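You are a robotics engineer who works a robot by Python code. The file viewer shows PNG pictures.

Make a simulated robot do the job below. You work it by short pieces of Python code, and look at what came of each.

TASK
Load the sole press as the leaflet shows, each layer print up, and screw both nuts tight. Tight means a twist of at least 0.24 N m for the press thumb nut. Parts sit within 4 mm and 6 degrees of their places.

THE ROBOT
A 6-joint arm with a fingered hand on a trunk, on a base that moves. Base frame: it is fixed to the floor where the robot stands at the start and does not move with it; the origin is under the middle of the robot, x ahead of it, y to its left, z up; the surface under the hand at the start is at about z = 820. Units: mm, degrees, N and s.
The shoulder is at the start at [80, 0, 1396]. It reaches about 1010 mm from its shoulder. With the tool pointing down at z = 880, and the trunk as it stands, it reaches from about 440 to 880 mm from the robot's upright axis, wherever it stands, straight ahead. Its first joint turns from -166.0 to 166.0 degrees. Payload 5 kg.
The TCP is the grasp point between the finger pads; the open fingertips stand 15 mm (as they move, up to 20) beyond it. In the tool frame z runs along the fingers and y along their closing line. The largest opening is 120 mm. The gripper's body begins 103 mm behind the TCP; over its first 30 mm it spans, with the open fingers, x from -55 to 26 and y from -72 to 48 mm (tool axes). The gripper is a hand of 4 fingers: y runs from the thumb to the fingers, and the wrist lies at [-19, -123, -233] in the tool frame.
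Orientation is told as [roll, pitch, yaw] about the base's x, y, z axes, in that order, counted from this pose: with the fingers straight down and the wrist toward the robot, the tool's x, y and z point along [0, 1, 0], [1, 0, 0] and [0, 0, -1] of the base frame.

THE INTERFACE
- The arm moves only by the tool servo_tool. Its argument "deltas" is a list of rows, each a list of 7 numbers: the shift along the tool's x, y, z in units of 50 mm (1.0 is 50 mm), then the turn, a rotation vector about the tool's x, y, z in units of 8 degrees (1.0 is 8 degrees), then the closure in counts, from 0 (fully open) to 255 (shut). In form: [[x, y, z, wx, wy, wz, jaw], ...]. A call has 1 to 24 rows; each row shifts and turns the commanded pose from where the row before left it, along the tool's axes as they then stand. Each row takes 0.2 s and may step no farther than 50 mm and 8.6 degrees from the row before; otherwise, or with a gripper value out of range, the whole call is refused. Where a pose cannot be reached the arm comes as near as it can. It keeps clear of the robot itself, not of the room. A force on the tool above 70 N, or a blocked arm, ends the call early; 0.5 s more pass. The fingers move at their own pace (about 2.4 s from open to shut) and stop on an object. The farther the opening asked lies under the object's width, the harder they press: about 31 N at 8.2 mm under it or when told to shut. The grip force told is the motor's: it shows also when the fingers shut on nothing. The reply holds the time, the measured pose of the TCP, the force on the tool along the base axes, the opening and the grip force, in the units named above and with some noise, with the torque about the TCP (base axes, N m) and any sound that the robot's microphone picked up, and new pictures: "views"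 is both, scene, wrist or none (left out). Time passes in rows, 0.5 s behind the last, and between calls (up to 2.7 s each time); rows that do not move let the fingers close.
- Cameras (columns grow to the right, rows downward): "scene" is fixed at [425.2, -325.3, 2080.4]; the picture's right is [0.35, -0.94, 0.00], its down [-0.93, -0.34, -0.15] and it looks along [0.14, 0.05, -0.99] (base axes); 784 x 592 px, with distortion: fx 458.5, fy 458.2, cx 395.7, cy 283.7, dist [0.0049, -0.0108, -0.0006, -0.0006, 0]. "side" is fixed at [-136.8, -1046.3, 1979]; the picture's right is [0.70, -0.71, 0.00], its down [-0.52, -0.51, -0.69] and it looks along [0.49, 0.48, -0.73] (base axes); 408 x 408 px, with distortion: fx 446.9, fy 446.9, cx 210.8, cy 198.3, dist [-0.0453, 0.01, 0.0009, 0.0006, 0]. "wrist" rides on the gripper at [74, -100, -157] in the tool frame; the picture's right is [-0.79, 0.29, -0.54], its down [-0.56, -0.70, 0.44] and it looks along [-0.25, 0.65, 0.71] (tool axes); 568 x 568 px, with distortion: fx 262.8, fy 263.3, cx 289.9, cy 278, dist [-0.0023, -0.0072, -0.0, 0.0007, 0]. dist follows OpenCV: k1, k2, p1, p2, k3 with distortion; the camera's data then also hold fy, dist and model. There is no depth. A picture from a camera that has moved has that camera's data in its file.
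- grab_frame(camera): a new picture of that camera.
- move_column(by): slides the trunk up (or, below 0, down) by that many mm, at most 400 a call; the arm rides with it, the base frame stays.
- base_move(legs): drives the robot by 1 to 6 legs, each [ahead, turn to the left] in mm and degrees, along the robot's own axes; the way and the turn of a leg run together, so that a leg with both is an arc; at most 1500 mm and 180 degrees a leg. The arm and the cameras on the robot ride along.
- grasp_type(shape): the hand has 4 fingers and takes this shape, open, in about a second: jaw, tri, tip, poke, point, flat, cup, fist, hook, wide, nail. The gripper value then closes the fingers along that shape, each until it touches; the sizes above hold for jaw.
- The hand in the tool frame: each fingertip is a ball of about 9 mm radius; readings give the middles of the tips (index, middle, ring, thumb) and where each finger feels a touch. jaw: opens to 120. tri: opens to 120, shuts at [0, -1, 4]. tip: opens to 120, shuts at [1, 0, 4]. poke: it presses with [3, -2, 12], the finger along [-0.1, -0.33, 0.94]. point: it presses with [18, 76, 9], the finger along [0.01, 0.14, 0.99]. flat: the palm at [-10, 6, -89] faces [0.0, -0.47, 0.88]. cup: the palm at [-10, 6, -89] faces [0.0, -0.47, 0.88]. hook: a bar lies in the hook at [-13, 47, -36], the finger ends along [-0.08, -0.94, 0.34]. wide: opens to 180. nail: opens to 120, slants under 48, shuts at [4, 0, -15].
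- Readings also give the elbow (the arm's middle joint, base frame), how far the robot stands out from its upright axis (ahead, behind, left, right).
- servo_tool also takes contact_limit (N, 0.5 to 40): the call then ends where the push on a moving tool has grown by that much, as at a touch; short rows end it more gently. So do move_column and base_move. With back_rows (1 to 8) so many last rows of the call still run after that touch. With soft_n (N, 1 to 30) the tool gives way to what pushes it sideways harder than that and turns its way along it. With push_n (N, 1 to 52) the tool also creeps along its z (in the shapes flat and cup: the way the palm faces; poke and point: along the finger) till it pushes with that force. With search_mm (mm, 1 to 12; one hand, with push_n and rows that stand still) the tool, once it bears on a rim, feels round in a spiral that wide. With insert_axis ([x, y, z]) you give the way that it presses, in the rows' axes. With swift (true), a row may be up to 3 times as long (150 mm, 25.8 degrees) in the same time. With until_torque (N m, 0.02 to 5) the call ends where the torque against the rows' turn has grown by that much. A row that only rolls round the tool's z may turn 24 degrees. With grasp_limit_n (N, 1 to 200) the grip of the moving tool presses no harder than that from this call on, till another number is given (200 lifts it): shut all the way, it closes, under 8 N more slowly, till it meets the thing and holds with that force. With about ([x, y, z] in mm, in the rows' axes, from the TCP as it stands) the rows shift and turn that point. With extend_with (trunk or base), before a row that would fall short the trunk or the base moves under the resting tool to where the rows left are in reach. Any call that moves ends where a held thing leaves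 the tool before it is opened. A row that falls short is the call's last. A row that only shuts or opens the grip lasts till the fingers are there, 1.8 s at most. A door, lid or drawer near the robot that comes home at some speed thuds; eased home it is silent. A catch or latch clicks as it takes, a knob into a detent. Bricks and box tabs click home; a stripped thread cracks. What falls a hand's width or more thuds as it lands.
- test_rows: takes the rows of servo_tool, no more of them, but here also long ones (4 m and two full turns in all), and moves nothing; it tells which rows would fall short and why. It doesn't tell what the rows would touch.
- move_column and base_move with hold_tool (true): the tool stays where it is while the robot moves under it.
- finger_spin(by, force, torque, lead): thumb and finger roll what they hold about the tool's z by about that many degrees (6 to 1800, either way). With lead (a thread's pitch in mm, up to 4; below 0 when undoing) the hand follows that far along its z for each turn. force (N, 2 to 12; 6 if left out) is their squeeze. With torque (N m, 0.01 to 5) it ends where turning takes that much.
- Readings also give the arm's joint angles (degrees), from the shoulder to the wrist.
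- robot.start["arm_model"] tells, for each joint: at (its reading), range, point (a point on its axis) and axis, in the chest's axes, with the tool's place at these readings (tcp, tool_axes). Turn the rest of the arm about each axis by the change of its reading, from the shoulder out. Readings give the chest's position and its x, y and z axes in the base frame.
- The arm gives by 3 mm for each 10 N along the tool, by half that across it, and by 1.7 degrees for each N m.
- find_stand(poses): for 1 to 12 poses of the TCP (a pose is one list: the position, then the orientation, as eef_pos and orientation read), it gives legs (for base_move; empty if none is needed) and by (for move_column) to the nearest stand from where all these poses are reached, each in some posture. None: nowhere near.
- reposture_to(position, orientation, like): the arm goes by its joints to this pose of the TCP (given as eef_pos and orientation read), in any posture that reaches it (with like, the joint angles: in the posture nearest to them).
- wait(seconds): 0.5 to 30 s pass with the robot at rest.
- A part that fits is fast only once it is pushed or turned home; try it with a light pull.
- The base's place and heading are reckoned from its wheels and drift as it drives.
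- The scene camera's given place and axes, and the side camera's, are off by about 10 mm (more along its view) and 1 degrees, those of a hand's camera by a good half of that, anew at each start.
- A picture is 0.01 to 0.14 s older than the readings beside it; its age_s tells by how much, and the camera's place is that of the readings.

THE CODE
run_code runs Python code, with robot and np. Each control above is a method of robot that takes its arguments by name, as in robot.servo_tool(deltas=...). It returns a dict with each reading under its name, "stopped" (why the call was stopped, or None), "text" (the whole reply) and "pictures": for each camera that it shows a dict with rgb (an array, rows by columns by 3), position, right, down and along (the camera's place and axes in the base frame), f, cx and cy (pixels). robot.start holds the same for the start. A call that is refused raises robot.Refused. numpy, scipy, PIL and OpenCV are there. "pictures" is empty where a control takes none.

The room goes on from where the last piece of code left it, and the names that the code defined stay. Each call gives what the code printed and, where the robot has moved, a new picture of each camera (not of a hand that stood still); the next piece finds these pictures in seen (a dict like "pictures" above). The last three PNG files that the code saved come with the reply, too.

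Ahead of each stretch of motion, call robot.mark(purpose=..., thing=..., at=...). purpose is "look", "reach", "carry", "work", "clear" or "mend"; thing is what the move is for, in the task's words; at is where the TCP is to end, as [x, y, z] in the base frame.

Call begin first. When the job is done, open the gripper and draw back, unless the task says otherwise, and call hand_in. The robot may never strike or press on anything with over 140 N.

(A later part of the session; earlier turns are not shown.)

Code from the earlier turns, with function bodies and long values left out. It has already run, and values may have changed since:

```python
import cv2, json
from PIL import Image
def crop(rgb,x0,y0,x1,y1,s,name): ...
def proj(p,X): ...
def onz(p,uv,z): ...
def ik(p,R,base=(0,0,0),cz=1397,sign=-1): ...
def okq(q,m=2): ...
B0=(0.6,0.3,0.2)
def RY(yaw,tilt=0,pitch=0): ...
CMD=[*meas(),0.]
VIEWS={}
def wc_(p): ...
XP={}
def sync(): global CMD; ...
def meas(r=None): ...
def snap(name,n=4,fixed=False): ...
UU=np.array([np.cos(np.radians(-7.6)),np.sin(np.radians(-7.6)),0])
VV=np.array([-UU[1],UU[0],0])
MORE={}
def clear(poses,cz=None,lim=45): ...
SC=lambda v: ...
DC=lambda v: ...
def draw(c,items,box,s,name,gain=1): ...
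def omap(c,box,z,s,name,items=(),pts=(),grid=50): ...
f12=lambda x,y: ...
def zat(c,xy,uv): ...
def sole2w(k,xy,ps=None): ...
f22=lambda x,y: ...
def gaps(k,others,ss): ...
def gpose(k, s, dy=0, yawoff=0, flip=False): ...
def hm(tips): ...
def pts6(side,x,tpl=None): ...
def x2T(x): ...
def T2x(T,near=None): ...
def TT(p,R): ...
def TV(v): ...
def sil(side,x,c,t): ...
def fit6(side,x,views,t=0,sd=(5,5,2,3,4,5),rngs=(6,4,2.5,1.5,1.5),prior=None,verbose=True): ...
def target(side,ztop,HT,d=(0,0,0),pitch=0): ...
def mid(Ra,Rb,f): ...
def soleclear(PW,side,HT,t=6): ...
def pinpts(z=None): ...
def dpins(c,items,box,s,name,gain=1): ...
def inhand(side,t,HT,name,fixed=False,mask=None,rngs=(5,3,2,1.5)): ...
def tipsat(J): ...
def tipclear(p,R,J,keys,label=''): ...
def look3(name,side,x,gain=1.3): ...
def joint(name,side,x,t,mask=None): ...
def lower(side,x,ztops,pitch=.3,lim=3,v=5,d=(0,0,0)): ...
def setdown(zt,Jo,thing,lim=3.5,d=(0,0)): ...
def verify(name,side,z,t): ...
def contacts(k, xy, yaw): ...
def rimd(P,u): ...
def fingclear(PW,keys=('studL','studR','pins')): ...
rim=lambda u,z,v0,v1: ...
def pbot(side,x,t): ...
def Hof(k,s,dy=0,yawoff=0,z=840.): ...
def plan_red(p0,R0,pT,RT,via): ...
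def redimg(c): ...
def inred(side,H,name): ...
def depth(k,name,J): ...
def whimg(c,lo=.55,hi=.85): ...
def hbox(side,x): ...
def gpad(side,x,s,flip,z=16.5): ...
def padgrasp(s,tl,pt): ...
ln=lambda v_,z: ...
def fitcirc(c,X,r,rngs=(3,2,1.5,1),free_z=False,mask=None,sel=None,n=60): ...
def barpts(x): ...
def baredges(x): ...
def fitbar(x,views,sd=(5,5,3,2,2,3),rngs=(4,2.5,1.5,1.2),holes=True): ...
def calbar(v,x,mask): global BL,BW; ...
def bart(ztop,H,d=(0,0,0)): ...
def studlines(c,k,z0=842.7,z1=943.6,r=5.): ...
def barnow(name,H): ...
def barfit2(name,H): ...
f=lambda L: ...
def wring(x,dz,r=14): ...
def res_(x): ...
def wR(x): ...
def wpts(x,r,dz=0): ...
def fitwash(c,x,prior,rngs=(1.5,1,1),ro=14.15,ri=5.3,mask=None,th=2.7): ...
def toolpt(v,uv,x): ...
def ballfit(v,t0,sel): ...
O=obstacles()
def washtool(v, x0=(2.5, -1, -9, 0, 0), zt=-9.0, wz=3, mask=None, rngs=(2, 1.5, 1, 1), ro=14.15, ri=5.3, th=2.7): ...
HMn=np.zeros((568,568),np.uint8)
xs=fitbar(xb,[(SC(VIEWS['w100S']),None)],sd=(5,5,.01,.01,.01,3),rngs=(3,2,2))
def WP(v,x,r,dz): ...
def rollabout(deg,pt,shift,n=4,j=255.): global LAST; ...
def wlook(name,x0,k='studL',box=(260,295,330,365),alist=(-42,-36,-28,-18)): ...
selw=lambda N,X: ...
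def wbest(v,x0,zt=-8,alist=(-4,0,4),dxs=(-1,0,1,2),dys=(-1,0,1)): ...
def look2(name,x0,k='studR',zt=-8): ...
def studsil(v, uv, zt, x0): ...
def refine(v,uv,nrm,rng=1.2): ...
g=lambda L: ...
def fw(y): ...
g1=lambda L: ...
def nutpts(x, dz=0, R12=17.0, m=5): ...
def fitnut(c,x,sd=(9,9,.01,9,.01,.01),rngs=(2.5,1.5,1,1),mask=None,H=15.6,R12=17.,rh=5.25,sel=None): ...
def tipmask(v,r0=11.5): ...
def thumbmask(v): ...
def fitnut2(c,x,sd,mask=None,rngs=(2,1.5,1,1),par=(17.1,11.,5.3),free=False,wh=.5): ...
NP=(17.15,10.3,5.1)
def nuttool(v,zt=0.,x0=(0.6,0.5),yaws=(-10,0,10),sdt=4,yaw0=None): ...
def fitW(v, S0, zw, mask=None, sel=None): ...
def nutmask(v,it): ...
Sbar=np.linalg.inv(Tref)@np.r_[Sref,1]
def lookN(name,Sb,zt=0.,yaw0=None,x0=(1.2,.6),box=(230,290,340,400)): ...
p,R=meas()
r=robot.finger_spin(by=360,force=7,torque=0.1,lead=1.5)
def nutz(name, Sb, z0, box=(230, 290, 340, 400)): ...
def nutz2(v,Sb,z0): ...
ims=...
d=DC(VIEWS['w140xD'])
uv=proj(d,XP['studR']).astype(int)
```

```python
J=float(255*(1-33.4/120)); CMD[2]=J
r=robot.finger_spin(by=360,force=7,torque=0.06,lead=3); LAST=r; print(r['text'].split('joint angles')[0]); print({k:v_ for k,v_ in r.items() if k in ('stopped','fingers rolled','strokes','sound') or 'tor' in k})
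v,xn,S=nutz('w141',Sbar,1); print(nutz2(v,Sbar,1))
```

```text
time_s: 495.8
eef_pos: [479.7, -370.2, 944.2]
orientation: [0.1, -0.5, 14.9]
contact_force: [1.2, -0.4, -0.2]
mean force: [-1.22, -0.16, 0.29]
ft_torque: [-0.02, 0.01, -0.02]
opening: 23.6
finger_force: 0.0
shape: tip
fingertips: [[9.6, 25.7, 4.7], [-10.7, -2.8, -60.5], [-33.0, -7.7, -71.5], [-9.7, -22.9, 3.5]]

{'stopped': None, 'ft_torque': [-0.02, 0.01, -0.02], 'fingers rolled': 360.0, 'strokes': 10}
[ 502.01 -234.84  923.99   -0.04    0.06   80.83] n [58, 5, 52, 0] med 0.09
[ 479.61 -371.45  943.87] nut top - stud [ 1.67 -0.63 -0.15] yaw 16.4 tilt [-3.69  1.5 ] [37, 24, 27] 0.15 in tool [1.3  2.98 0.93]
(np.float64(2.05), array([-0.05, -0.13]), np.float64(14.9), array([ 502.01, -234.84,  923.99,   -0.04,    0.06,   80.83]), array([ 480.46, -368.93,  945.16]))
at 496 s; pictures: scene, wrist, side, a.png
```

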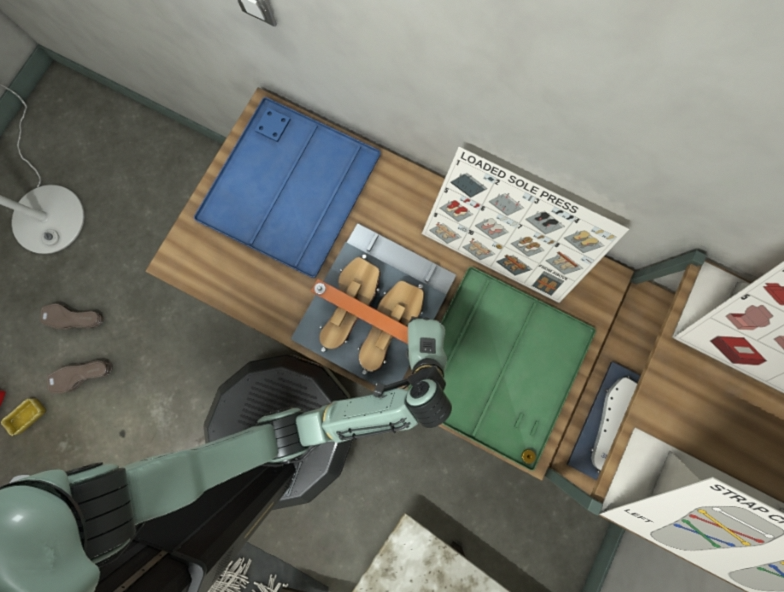

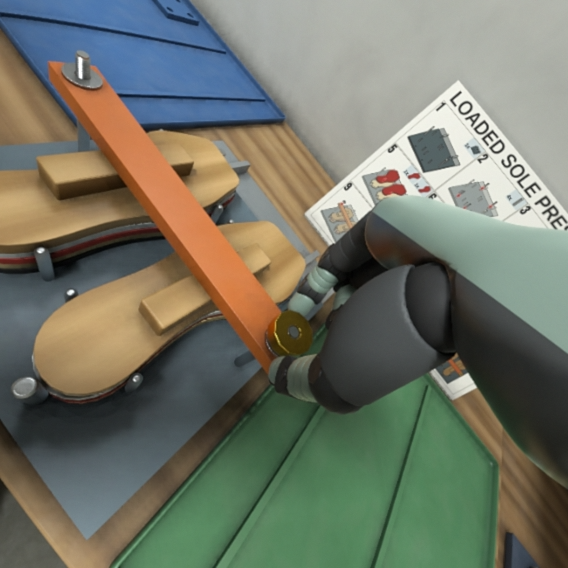

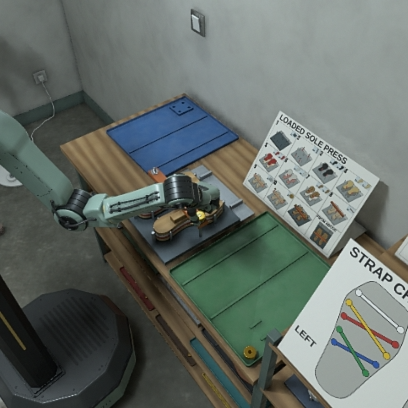

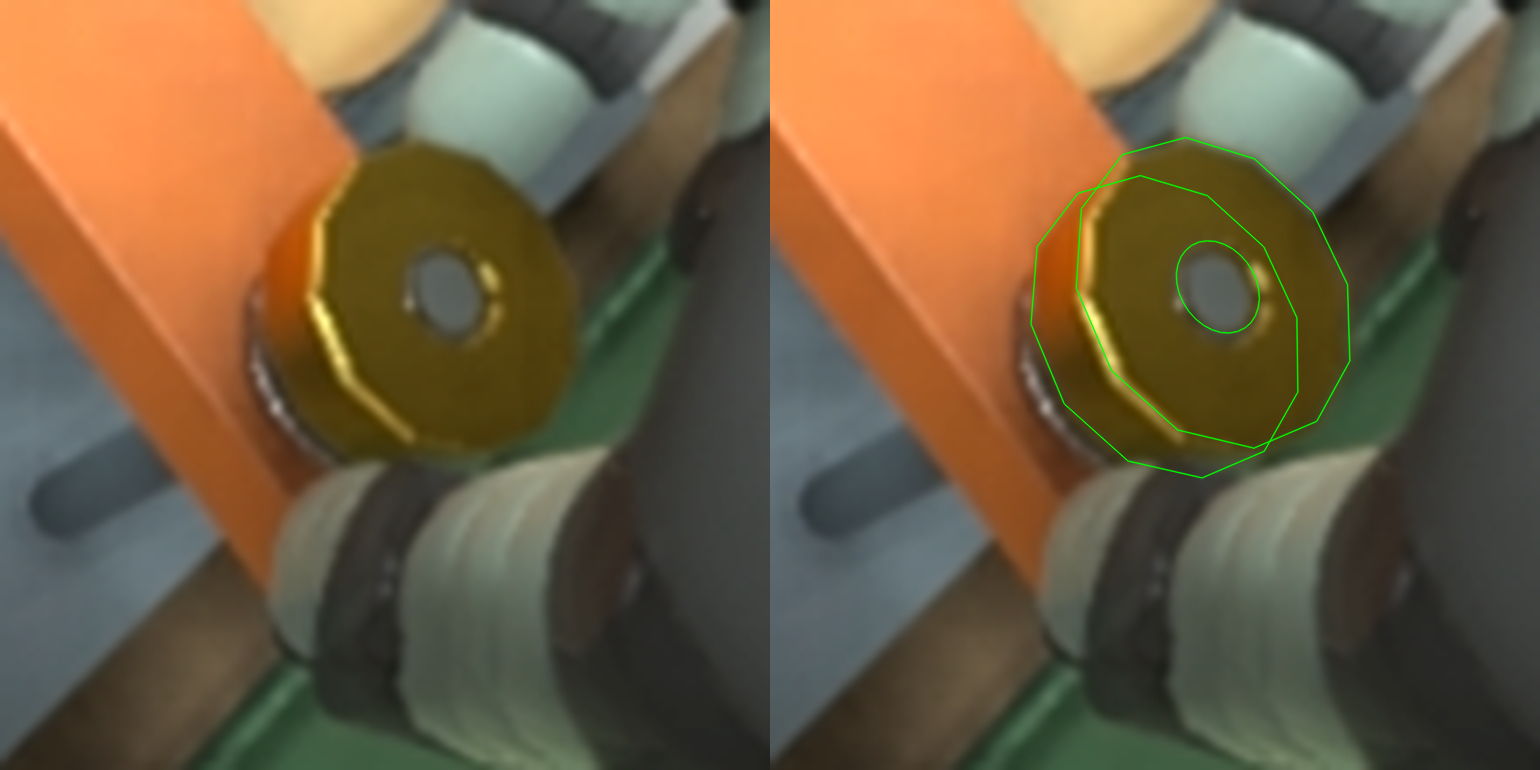

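```python
ims=[np.array(crop(np.clip(VIEWS[n]['rgb']*2.,0,255).astype(np.uint8),282,320,306,344,22,'a.png')) for n in ('w139','w140','w141')]; Image.fromarray(np.hstack(ims)).save('a.png')
ims=[]
for n in ('w139','w140','w141'):
    vv=VIEWS[n]; uv=proj(wc_(vv),XP['studL']-[0,0,12]).round().astype(int); ims.append(np.array(crop(vv['rgb'],uv[0]-25,uv[1]-25,uv[0]+25,uv[1]+25,11,'b.png')))
Image.fromarray(np.hstack(ims)).save('b.png')
for n in ('w135','w139','w140','w141'):
    vv=VIEWS[n]; c=wc_(vv); M1=cv2.dilate(thumbmask(vv),np.ones((5,5),np.uint8)); cv2.circle(M1,(287,333),30,1,-1); fitbar(np.r_[xs[:2],924.8,xs[3:]],[(c,M1)],sd=(3,3,3,3,3,1),rngs=(3,2,1.2),holes=False)
print(LAST['text'])
```

```text
[ 501.24 -234.43  926.46    0.26    0.11   80.89] n [58, 5, 53, 2] med 0.11
[ 502.5  -234.73  923.72    0.1     0.02   80.85] n [56, 5, 52, 0] med 0.07
[ 500.99 -232.37  924.91   -0.03   -0.11   81.08] n [58, 5, 52, 0] med 0.08
[ 502.07 -234.7   923.93   -0.04    0.08   80.83] n [58, 5, 52, 0] med 0.07
time_s: 495.8
eef_pos: [479.7, -370.2, 944.2]
orientation: [0.1, -0.5, 14.9]
contact_force: [1.2, -0.4, -0.2]
mean force: [-1.22, -0.16, 0.29]
ft_torque: [-0.02, 0.01, -0.02]
opening: 23.6
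finger_force: 0.0
shape: tip
fingertips: [[9.6, 25.7, 4.7], [-10.7, -2.8, -60.5], [-33.0, -7.7, -71.5], [-9.7, -22.9, 3.5]]
joint angles: [56.0, 23.1, 0.0, 97.4, 36.2, -103.4, -56.9]
elbow: [188.7, -163.8, 1038.1]
trunk travel left (down, up): [-676.0, 164.0]
robot x, y, heading: [0.6, 0.3, 0.2]
stands out: [534.0, 296.0, 338.0, 482.0]
chest position: [0.6, -0.6, 1396.1]
chest axes: [[1.0, -0.0001, -0.0001], [0.0001, 1.0, 0.0001], [0.0001, -0.0001, 1.0]]
fingers rolled: 360.0
strokes: 10
at 496 s; pictures: a.png, b.png
```

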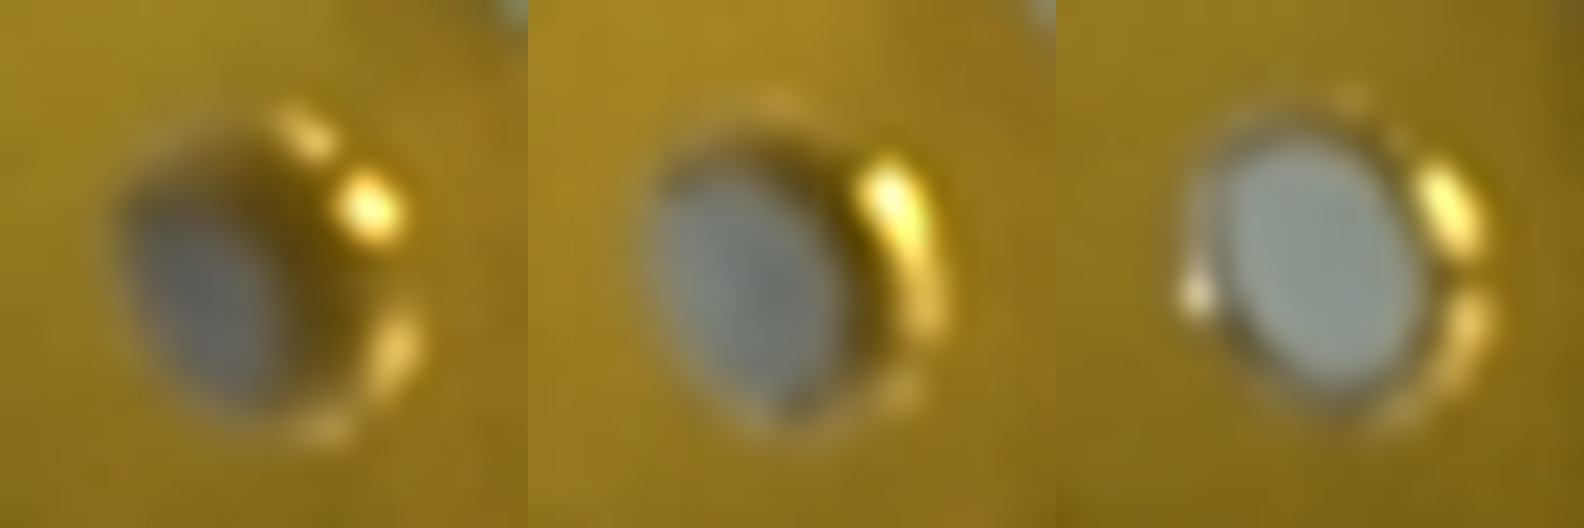

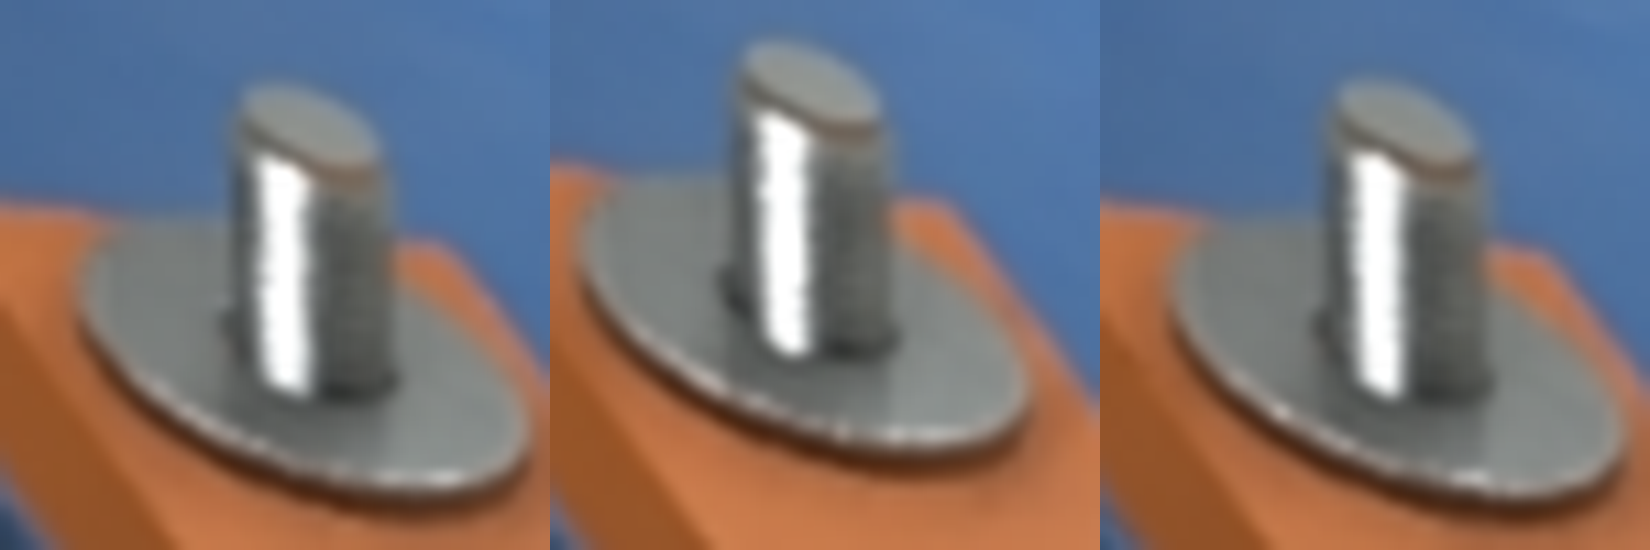

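```python
r=robot.finger_spin(by=120,force=7,torque=0.06,lead=1); LAST=r; print(r['text'])
v=snap('w142',10,True)
def leftend(names):
    ims=[]
    for n in names:
        vv=VIEWS[n]; uv=proj(wc_(vv),XP['studL']-[0,0,12]).round().astype(int); a=np.array(crop(vv['rgb'],uv[0]-25,uv[1]-25,uv[0]+25,uv[1]+25,11,'b.png'))
        b=np.array(crop(np.clip(vv['rgb']*1.6,0,255).astype(np.uint8),260,305,315,360,10,'b.png')); ims.append(np.vstack([a,b]))
    Image.fromarray(np.hstack(ims)).save('b.png')
leftend(['w141','w142'])
c=wc_(v); M1=cv2.dilate(thumbmask(v),np.ones((5,5),np.uint8)); cv2.circle(M1,(287,333),30,1,-1); fitbar(np.r_[xs[:2],924.8,xs[3:]],[(c,M1)],sd=(3,3,3,3,3,1),rngs=(3,2,1.2),holes=False); print(nutz2(v,Sbar,1))
```

```text
time_s: 506.8
eef_pos: [479.8, -370.0, 944.0]
orientation: [0.1, -0.5, 14.9]
contact_force: [-0.5, 0.0, 0.1]
mean force: [0.92, -0.35, -0.02]
ft_torque: [0.0, 0.01, -0.02]
opening: 35.4
finger_force: 0.0
shape: tip
fingertips: [[9.1, 27.0, 5.5], [-11.0, -4.4, -60.1], [-33.6, -8.1, -69.3], [-8.5, -25.2, 4.2]]
joint angles: [56.0, 23.0, 0.0, 97.4, 36.2, -103.4, -56.9]
elbow: [188.7, -163.8, 1038.1]
trunk travel left (down, up): [-676.0, 164.0]
robot x, y, heading: [0.6, 0.3, 0.2]
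stands out: [535.0, 296.0, 338.0, 481.0]
chest position: [0.5, -0.6, 1396.1]
chest axes: [[1.0, -0.0001, 0.0], [0.0001, 1.0, 0.0001], [0.0, -0.0001, 1.0]]
fingers rolled: 119.0
strokes: 4
[ 501.99 -234.73  923.96   -0.02    0.13   80.79] n [58, 5, 52, 0] med 0.08
(np.float64(0.77), array([-0.08, -0.2 ]), np.float64(18.3), array([ 502.  , -234.95,  923.89,   -0.04,    0.05,   80.85]), array([ 480.45, -369.12,  943.75]))
at 507 s; pictures: scene, wrist, side, b.png
```

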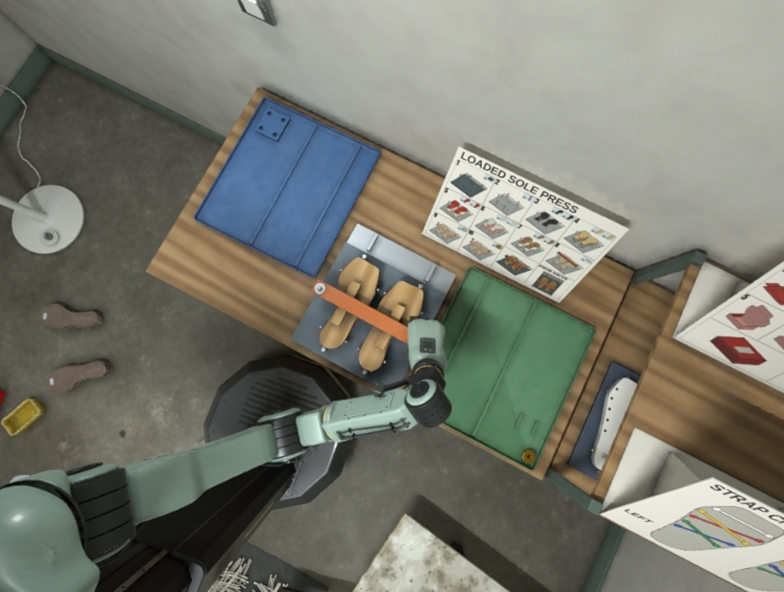

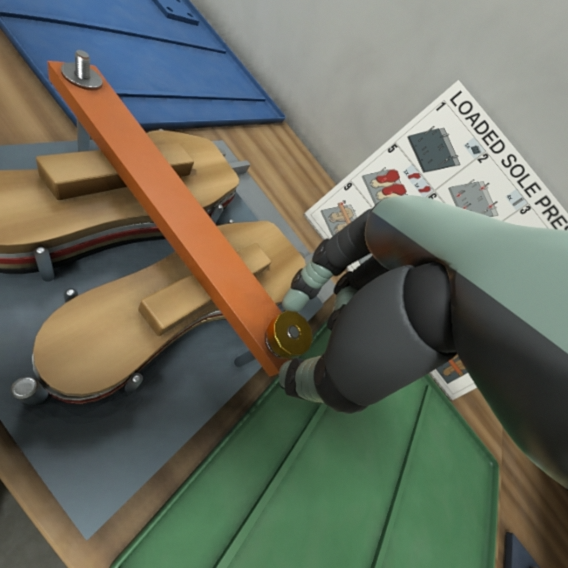

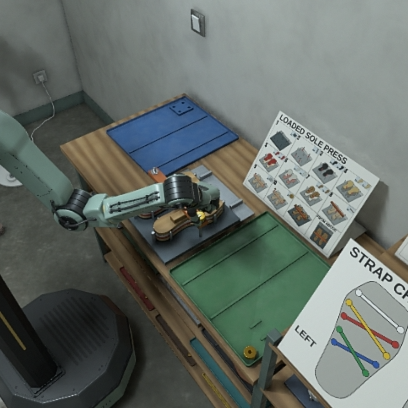

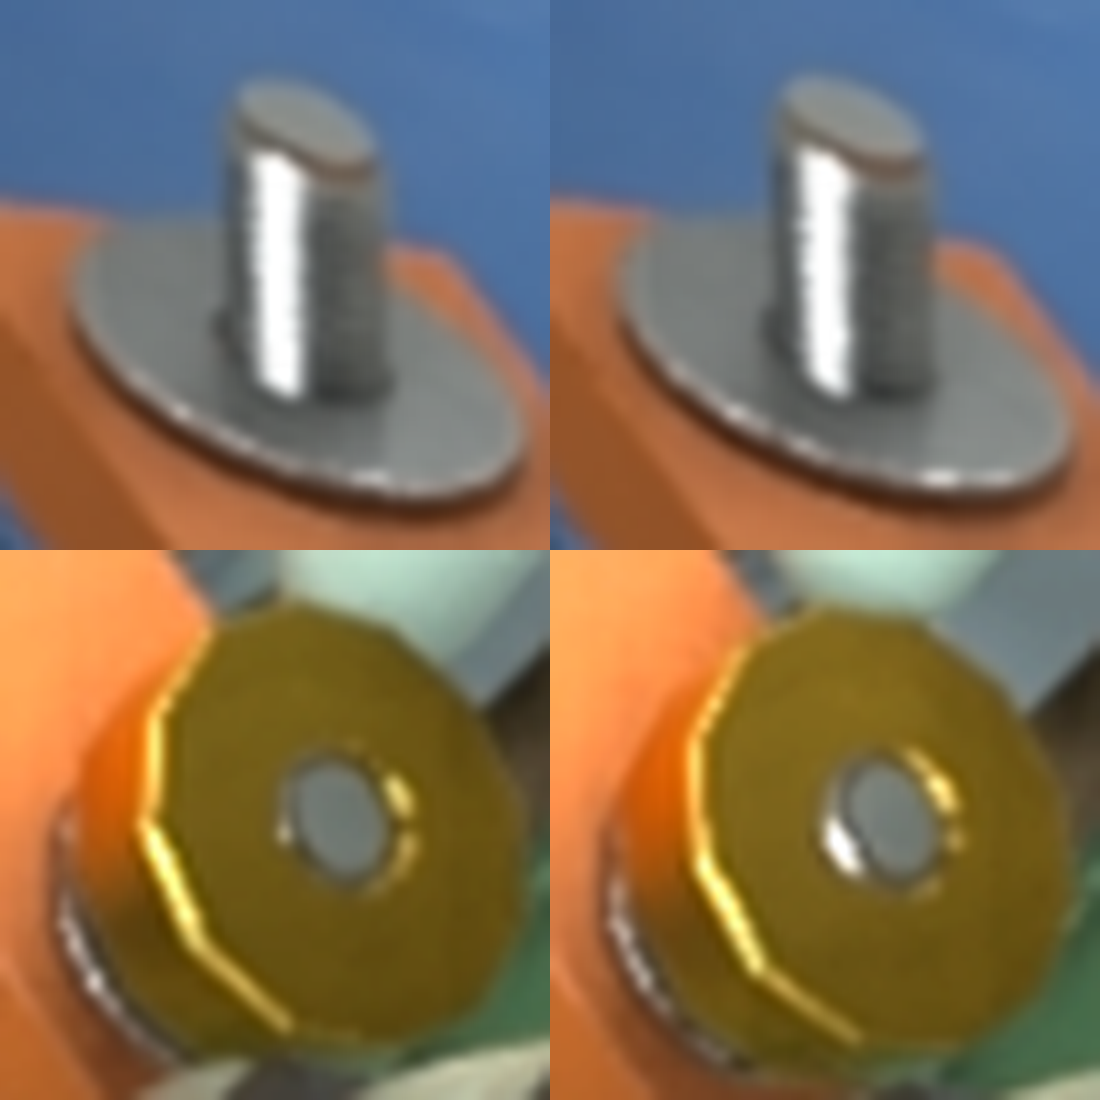

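```python
r=robot.finger_spin(by=130,force=7,torque=0.06,lead=2); LAST=r; print(r['text'].split('joint angles')[0],r['text'].split('chest axes')[1].split('\n',1)[1], r['stopped'])
v=snap('w143',10,True); leftend(['w142','w143'])
c=wc_(v); M1=cv2.dilate(thumbmask(v),np.ones((5,5),np.uint8)); cv2.circle(M1,(287,333),30,1,-1); fitbar(np.r_[xs[:2],924.8,xs[3:]],[(c,M1)],sd=(3,3,3,3,3,1),rngs=(3,2,1.2),holes=False); print(nutz2(v,Sbar,0))
```

```text
time_s: 512.1
eef_pos: [479.8, -369.8, 943.9]
orientation: [0.1, -0.5, 15.0]
contact_force: [-1.0, -0.2, -0.1]
mean force: [0.46, -0.01, 0.04]
ft_torque: [-0.02, 0.01, 0.03]
opening: 33.8
finger_force: 0.1
shape: tip
fingertips: [[1.3, 27.9, 6.3], [-11.2, -3.2, -60.2], [-32.7, -6.2, -70.3], [0.4, -27.7, 3.1]]
 fingers rolled: 42.0
strokes: 1
stopped: the twist at the wrist rose to the torque asked for the twist at the wrist rose to the torque asked for
[ 501.89 -234.59  924.01   -0.04    0.17   80.76] n [56, 5, 52, 0] med 0.09
(np.float64(0.32), array([-0.28, -0.71]), np.float64(22.8), array([ 501.96, -234.91,  923.84,   -0.04,    0.03,   80.86]), array([ 480.25, -369.6 ,  943.21]))
at 512 s; pictures: scene, wrist, side, b.png
```

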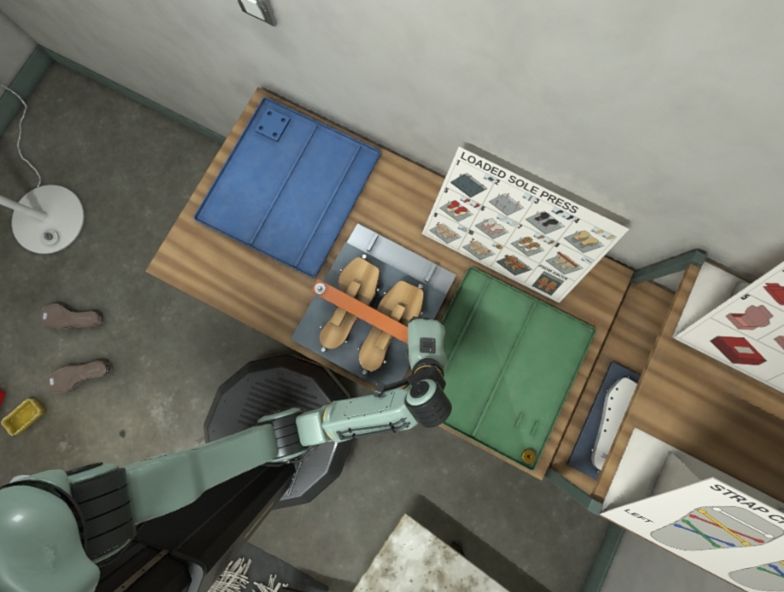

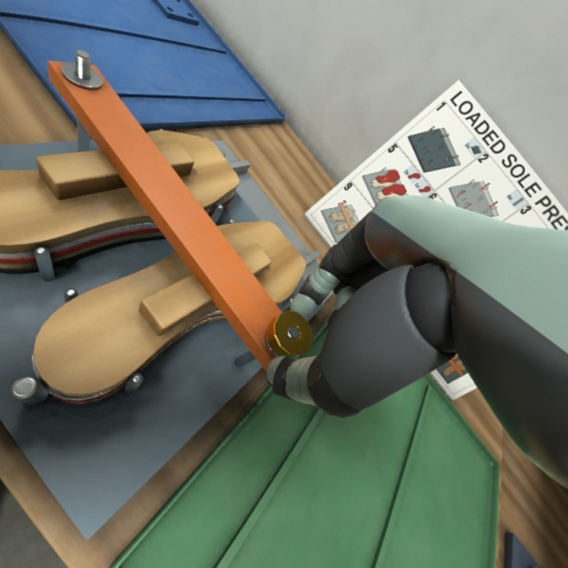

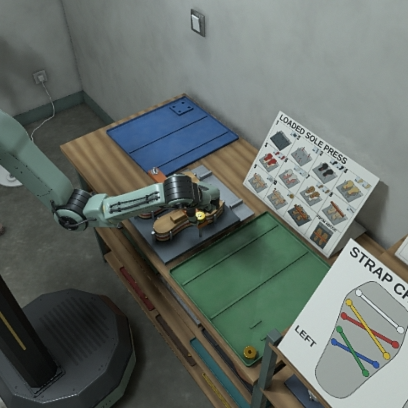

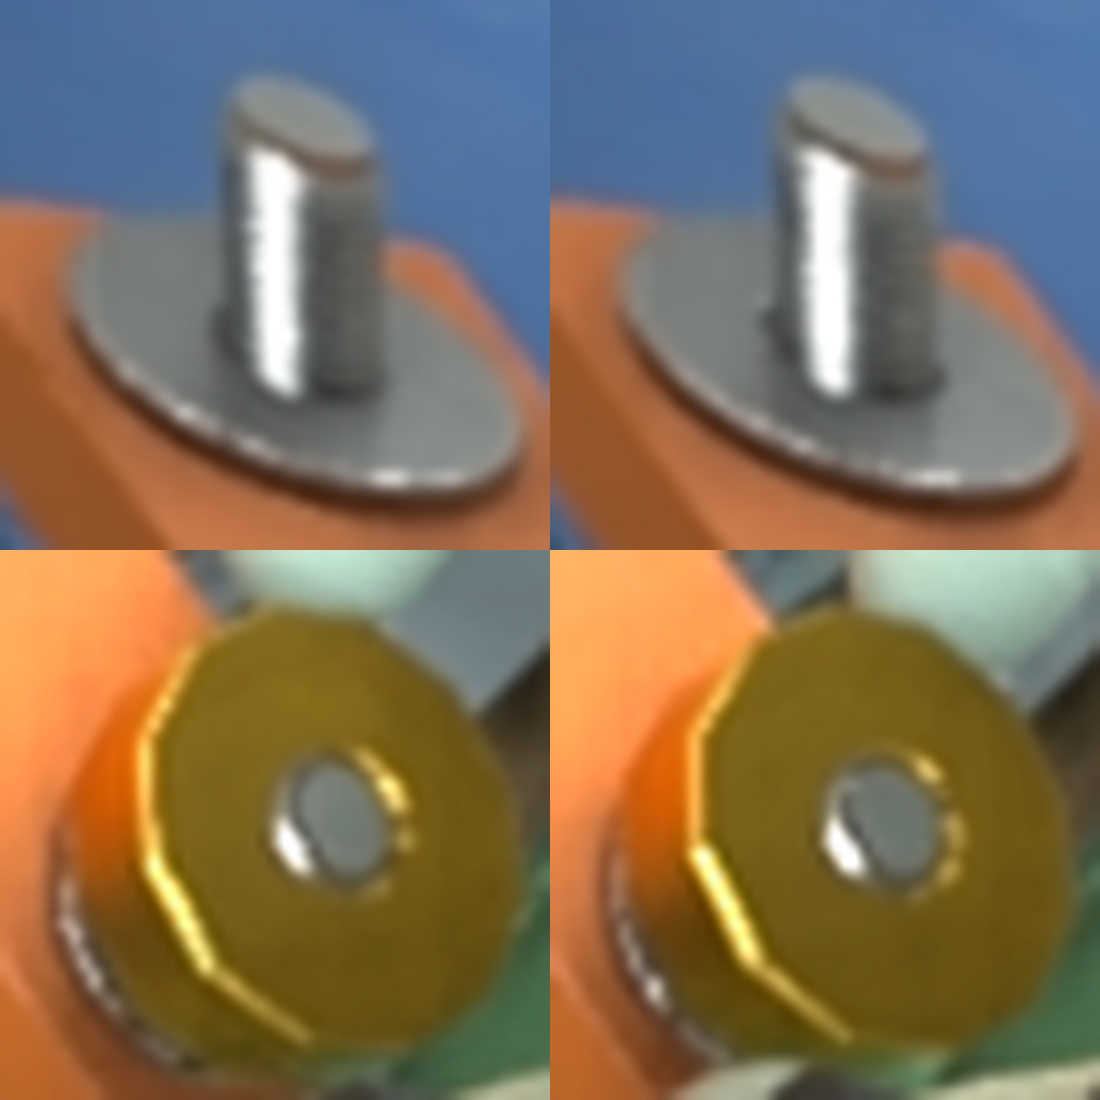

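```python
r=robot.finger_spin(by=90,force=12,torque=0.32,lead=2); LAST=r; print(r['text'])
v=snap('w144',10,True); leftend(['w143','w144'])
c=wc_(v); M1=cv2.dilate(thumbmask(v),np.ones((5,5),np.uint8)); cv2.circle(M1,(287,333),30,1,-1); fitbar(np.r_[xs[:2],924.8,xs[3:]],[(c,M1)],sd=(3,3,3,3,3,1),rngs=(3,2,1.2),holes=False); print(nutz2(v,Sbar,0))
```

```text
time_s: 521.4
eef_pos: [479.7, -370.1, 943.7]
orientation: [0.1, -0.5, 14.9]
contact_force: [-0.8, 0.3, -0.5]
mean force: [1.3, 0.24, 0.09]
ft_torque: [0.03, -0.01, -0.02]
opening: 32.0
finger_force: 0.1
shape: tip
fingertips: [[7.2, 27.2, 4.8], [-11.2, -3.2, -60.2], [-32.2, -6.6, -70.8], [-5.8, -25.1, 3.1]]
joint angles: [56.0, 23.0, 0.0, 97.4, 36.2, -103.4, -56.9]
elbow: [188.7, -163.8, 1038.1]
trunk travel left (down, up): [-676.0, 164.0]
robot x, y, heading: [0.6, 0.3, 0.2]
stands out: [534.0, 296.0, 338.0, 482.0]
chest position: [0.5, -0.6, 1396.1]
chest axes: [[1.0, -0.0001, 0.0], [0.0001, 1.0, 0.0001], [0.0, -0.0001, 1.0]]
fingers rolled: 91.0
strokes: 3
[ 501.19 -234.04  924.07    0.06   -0.23   80.96] n [58, 5, 52, 0] med 0.07
(np.float64(0.03), array([-0.17, -0.44]), np.float64(20.4), array([ 501.31, -233.67,  923.98,    0.01,   -0.16,   80.91]), array([ 479.82, -368.18,  942.6 ]))
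at 521 s; pictures: scene, wrist, side, b.png
```

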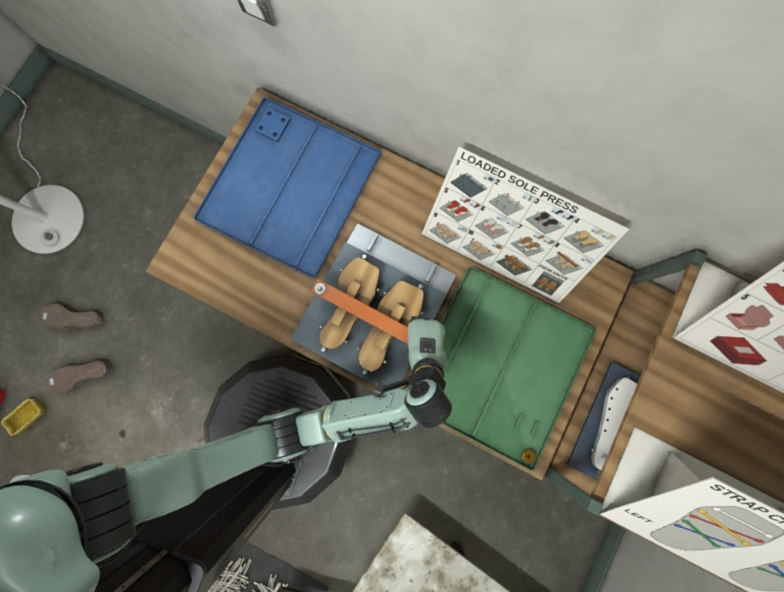

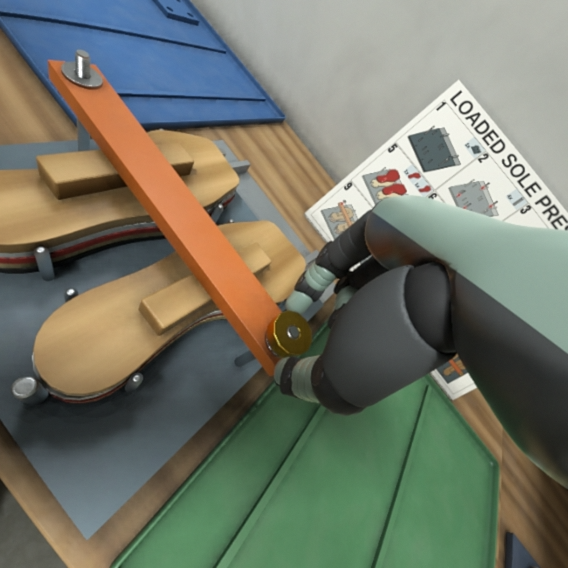

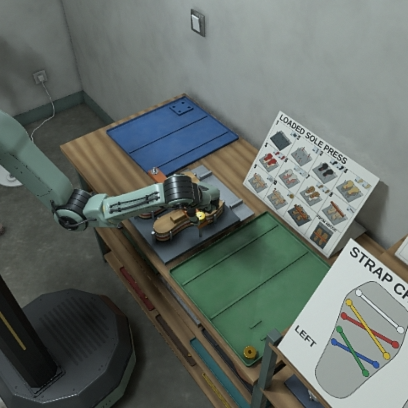

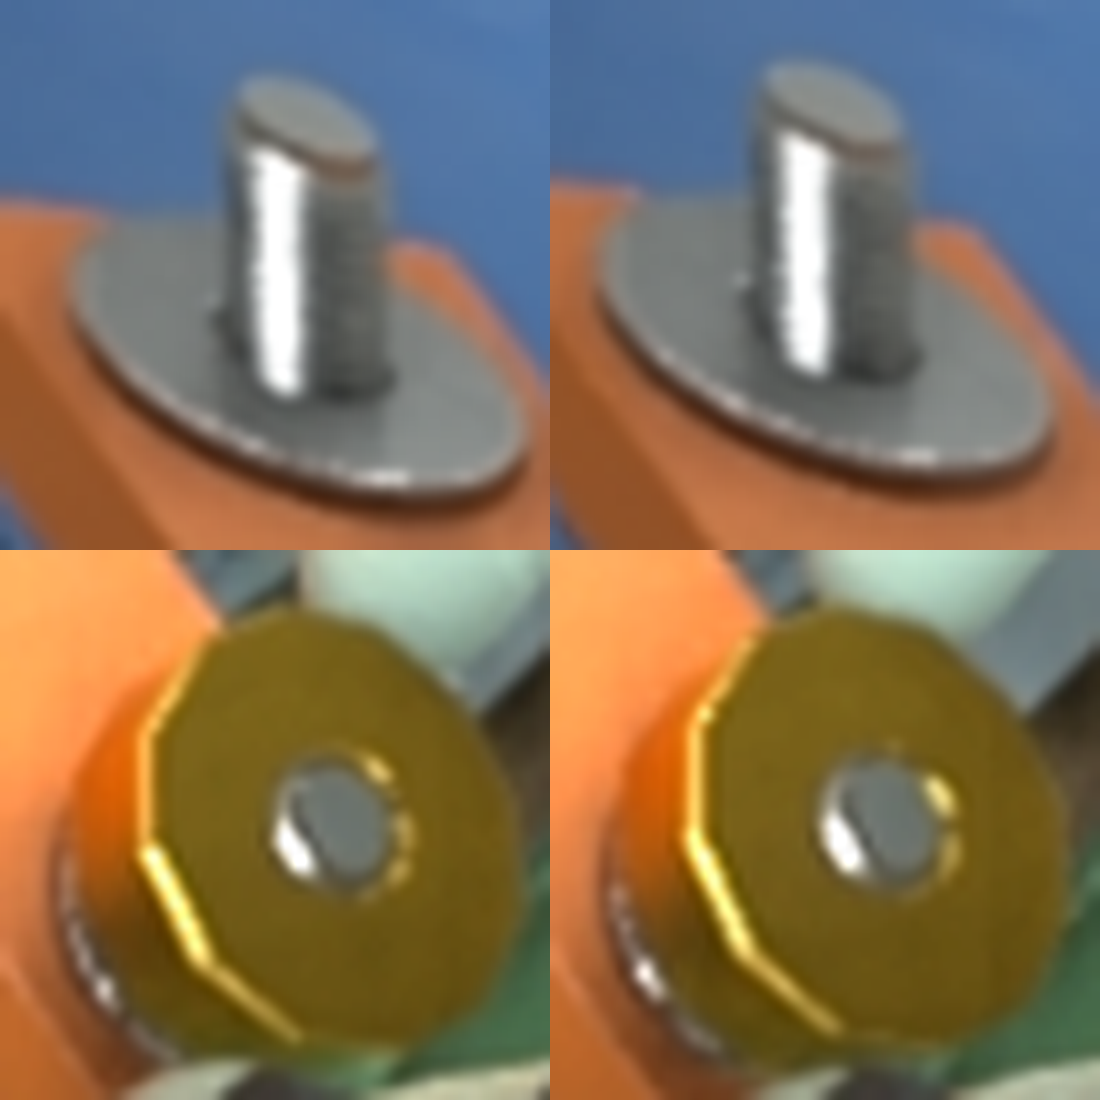

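```python
r=robot.finger_spin(by=45,force=12,torque=0.32,lead=2); LAST=r; print(r['text'].split('joint angles')[0],r['text'].split('chest axes')[1].split('\n',1)[1], r['stopped'])
v=snap('w145',10,True); leftend(['w143','w144','w145'])
c=wc_(v); M1=cv2.dilate(thumbmask(v),np.ones((5,5),np.uint8)); cv2.circle(M1,(287,333),30,1,-1); fitbar(np.r_[xs[:2],924.8,xs[3:]],[(c,M1)],sd=(3,3,3,3,3,1),rngs=(3,2,1.2),holes=False); print(nutz2(v,Sbar,0))
```

```text
time_s: 528.7
eef_pos: [478.9, -369.9, 944.0]
orientation: [0.1, -0.5, 14.9]
contact_force: [-0.5, 0.3, 0.4]
mean force: [-0.37, -0.94, 0.03]
ft_torque: [-0.02, -0.02, 0.0]
opening: 34.0
finger_force: 0.1
shape: tip
fingertips: [[8.0, 27.2, 4.7], [-13.1, -3.7, -60.0], [-33.2, -7.6, -69.6], [-9.0, -24.7, 4.0]]
 fingers rolled: 49.0
strokes: 2 None
[ 501.29 -233.26  925.51   -0.25   -0.46   81.23] n [56, 6, 52, 0] med 0.08
(np.float64(-0.52), array([-0.29, -0.74]), np.float64(12.1), array([ 501.06, -233.32,  925.84,   -0.05,   -0.35,   81.17]), array([ 480.02, -368.27,  943.48]))
at 529 s; pictures: scene, wrist, side, b.png
```

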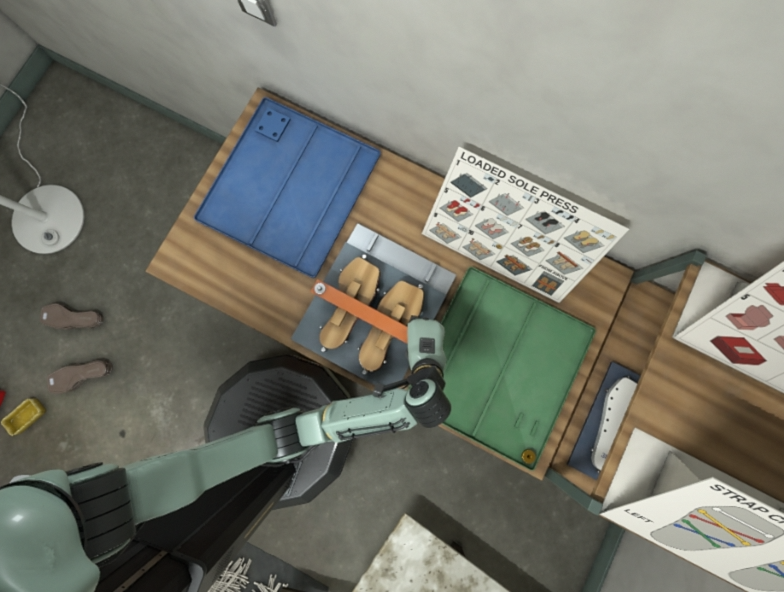

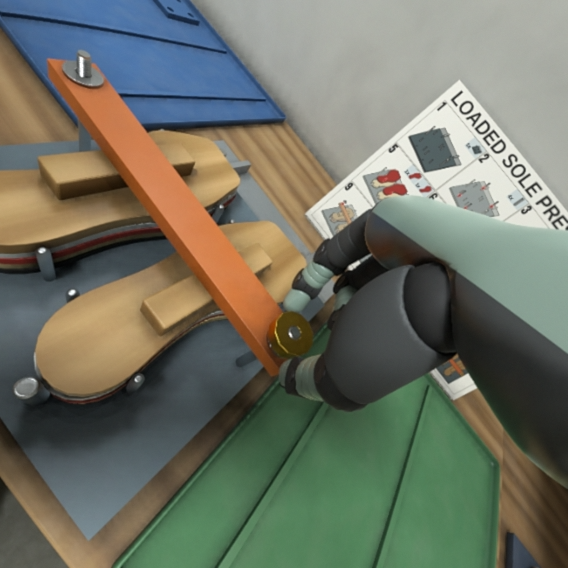

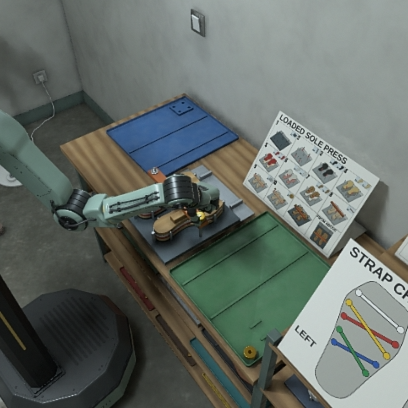

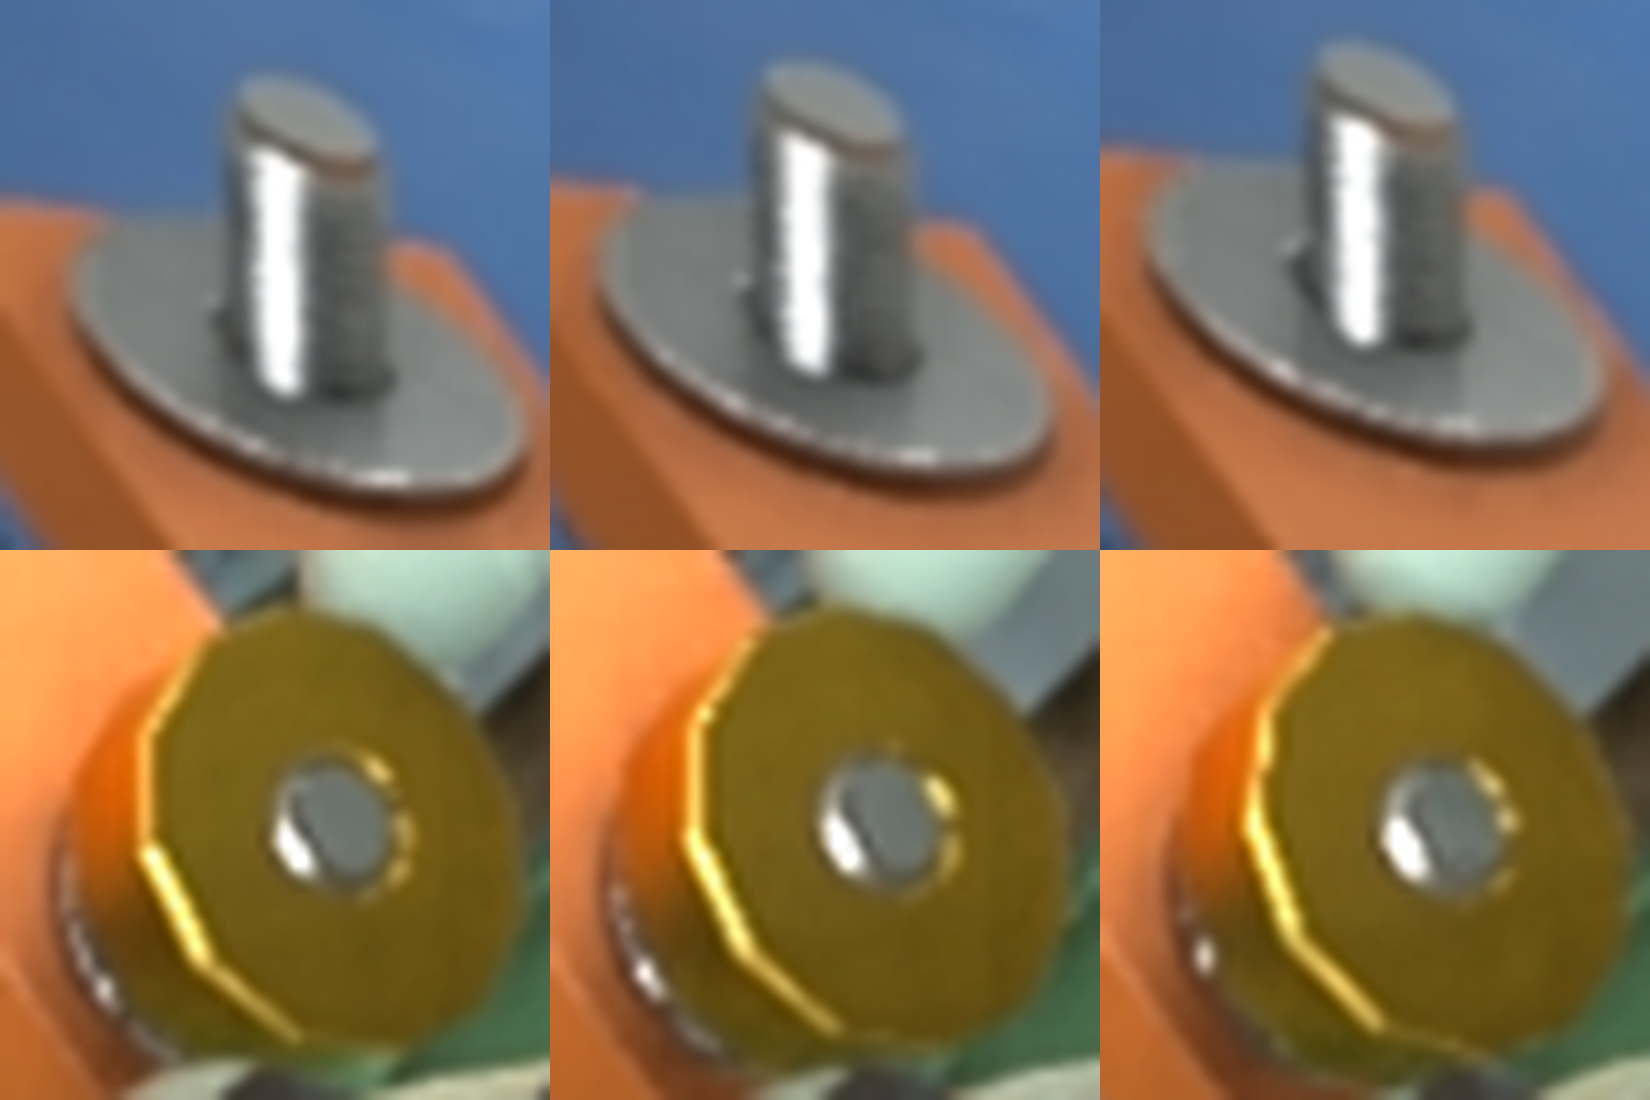

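```python
N2=np.array([298.8,-742.9,839.8])
print(MORE['rack'][1], len(MORE['rack'][0]))
for yaw,tilt,pitch in ((-52.6,0,0),(-52.6,-8,0),(-52.6,-8,-8),(-60,0,0),(-45,0,0)):
    R_=RY(yaw,tilt,pitch); p_=np.r_[N2[:2],848.]; print(yaw,tilt,pitch,[ (cz,okq(ik(p_,R_,B0,cz))) for cz in (1330,1360,1390)]); clear([(p_,R_,170),(p_+[0,0,15],R_,170)],cz=1340,lim=60)
    o=[]
    for nm,t in (('knuckle',(-12,77,-70)),('ringk',(-45,72,-75)),('back',(-58,40,-120)),('back2',(-58,20,-155))):
        X=p_+R_@np.array(t,float); o.append((nm,round(X@UU),round(X@VV),round(X[2]),round(np.min(np.linalg.norm(O['rack'][0]-X,axis=1))-O['rack'][1])))
    print(o)
# rim from two close views
for n,uvs in (('w121',[(190+1160/6,400+340/6),(190+1110/6,400+215/6),(190+1130/6,400+452/6),(190+800/6,400+700/6)]),('w123',[(190+948/6,400+(1060-720)/6),(190+918/6,400+(975-720)/6),(190+915/6,400+(1160-720)/6),(190+500/6,400+(1412-720)/6)])):
    P=onz(wc_(VIEWS[n]),np.array(uvs)-.5,837); print(n,np.round(np.c_[P@UU,P@VV],1))
for n in ('w119','w123','w131','w133'):
    vv=VIEWS[n]; o=fitnut2(wc_(vv),np.r_[N2,-7.6,0,0],(9,9,.01,9,.01,.01),cv2.dilate(HMn,np.ones((3,3),np.uint8)),par=NP); print(n,np.round(o[0][:4],1),o[1:3],round(o[0][:3]@UU,1),round(o[0][:3]@VV,1))
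ims=[np.array(crop(np.clip(VIEWS[n]['rgb']*1.4,0,255).astype(np.uint8),350,350,450,450,7,'a.png')) for n in ('w131','w133')]; Image.fromarray(np.hstack(ims)).save('a.png')
omap(SC(VIEWS['w130S']),(200,420,-860,-600),1000,4,'b.png',grid=20)
```

```text
0 206
-52.6 0 0 [(1330, np.True_), (1360, np.True_), (1390, np.True_)]
clearance {('wrist', 'rack'): (53, 1), ('palm', 'rack'): (-2, 1), ('palm2', 'rack'): (30, 0)}
[('knuckle', 440, -760, 918, 51), ('ringk', 414, -780, 923, 28), ('back', 382, -766, 968, 9), ('back2', 368, -752, 1003, 12)]
-52.6 -8 0 [(1330, np.True_), (1360, np.True_), (1390, np.True_)]
clearance {('palm', 'rack'): (12, 1), ('palm2', 'rack'): (47, 1)}
[('knuckle', 447, -753, 919, 58), ('ringk', 421, -772, 929, 32), ('back', 394, -754, 975, 12), ('back2', 383, -736, 1010, 28)]
-52.6 -8 -8 [(1330, np.True_), (1360, np.True_), (1390, np.True_)]
clearance {('palm', 'rack'): (23, 0), ('palm2', 'rack'): (53, 0)}
[('knuckle', 441, -744, 929, 55), ('ringk', 414, -763, 938, 24), ('back', 382, -741, 979, 24), ('back2', 368, -721, 1011, 43)]
-60 0 0 [(1330, np.True_), (1360, np.True_), (1390, np.True_)]
clearance {('wrist', 'rack'): (58, 1), ('palm', 'rack'): (0, 0), ('palm2', 'rack'): (27, 1)}
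[('knuckle', 432, -765, 918, 42), ('ringk', 403, -781, 923, 22), ('back', 373, -764, 968, 4), ('back2', 361, -748, 1003, 18)]
-45 0 0 [(1330, np.True_), (1360, np.True_), (1390, np.False_)]
clearance {('wrist', 'rack'): (47, 1), ('palm', 'rack'): (-3, 1), ('palm2', 'rack'): (33, 0)}
[('knuckle', 448, -753, 918, 59), ('ringk', 424, -776, 923, 37), ('back', 391, -767, 968, 4), ('back2', 375, -755, 1003, 11)]
w121 [[ 374.8 -721.6]
 [ 387.5 -720.6]
 [ 368.  -711.8]
 [ 367.9 -664.5]]
w123 [[ 373.1 -720.8]
 [ 382.8 -720.2]
 [ 365.9 -711.2]
 [ 367.2 -652.5]]
w119 [ 299.1 -742.7  839.8   -3.6] ([18, 23, 13], np.float64(0.1)) 394.7 -696.6
w123 [ 297.6 -742.4  839.8   -2.9] ([21, 28, 22], np.float64(0.1)) 393.1 -696.5
w131 [ 298.8 -742.9  839.8   -7.6] ([0, 0, 0], np.float64(0.0)) 394.4 -696.9
w133 [ 297.2 -745.2  839.8   -2. ] ([19, 0, 0], np.float64(0.04)) 393.2 -699.3
at 529 s; pictures: a.png, b.png
```

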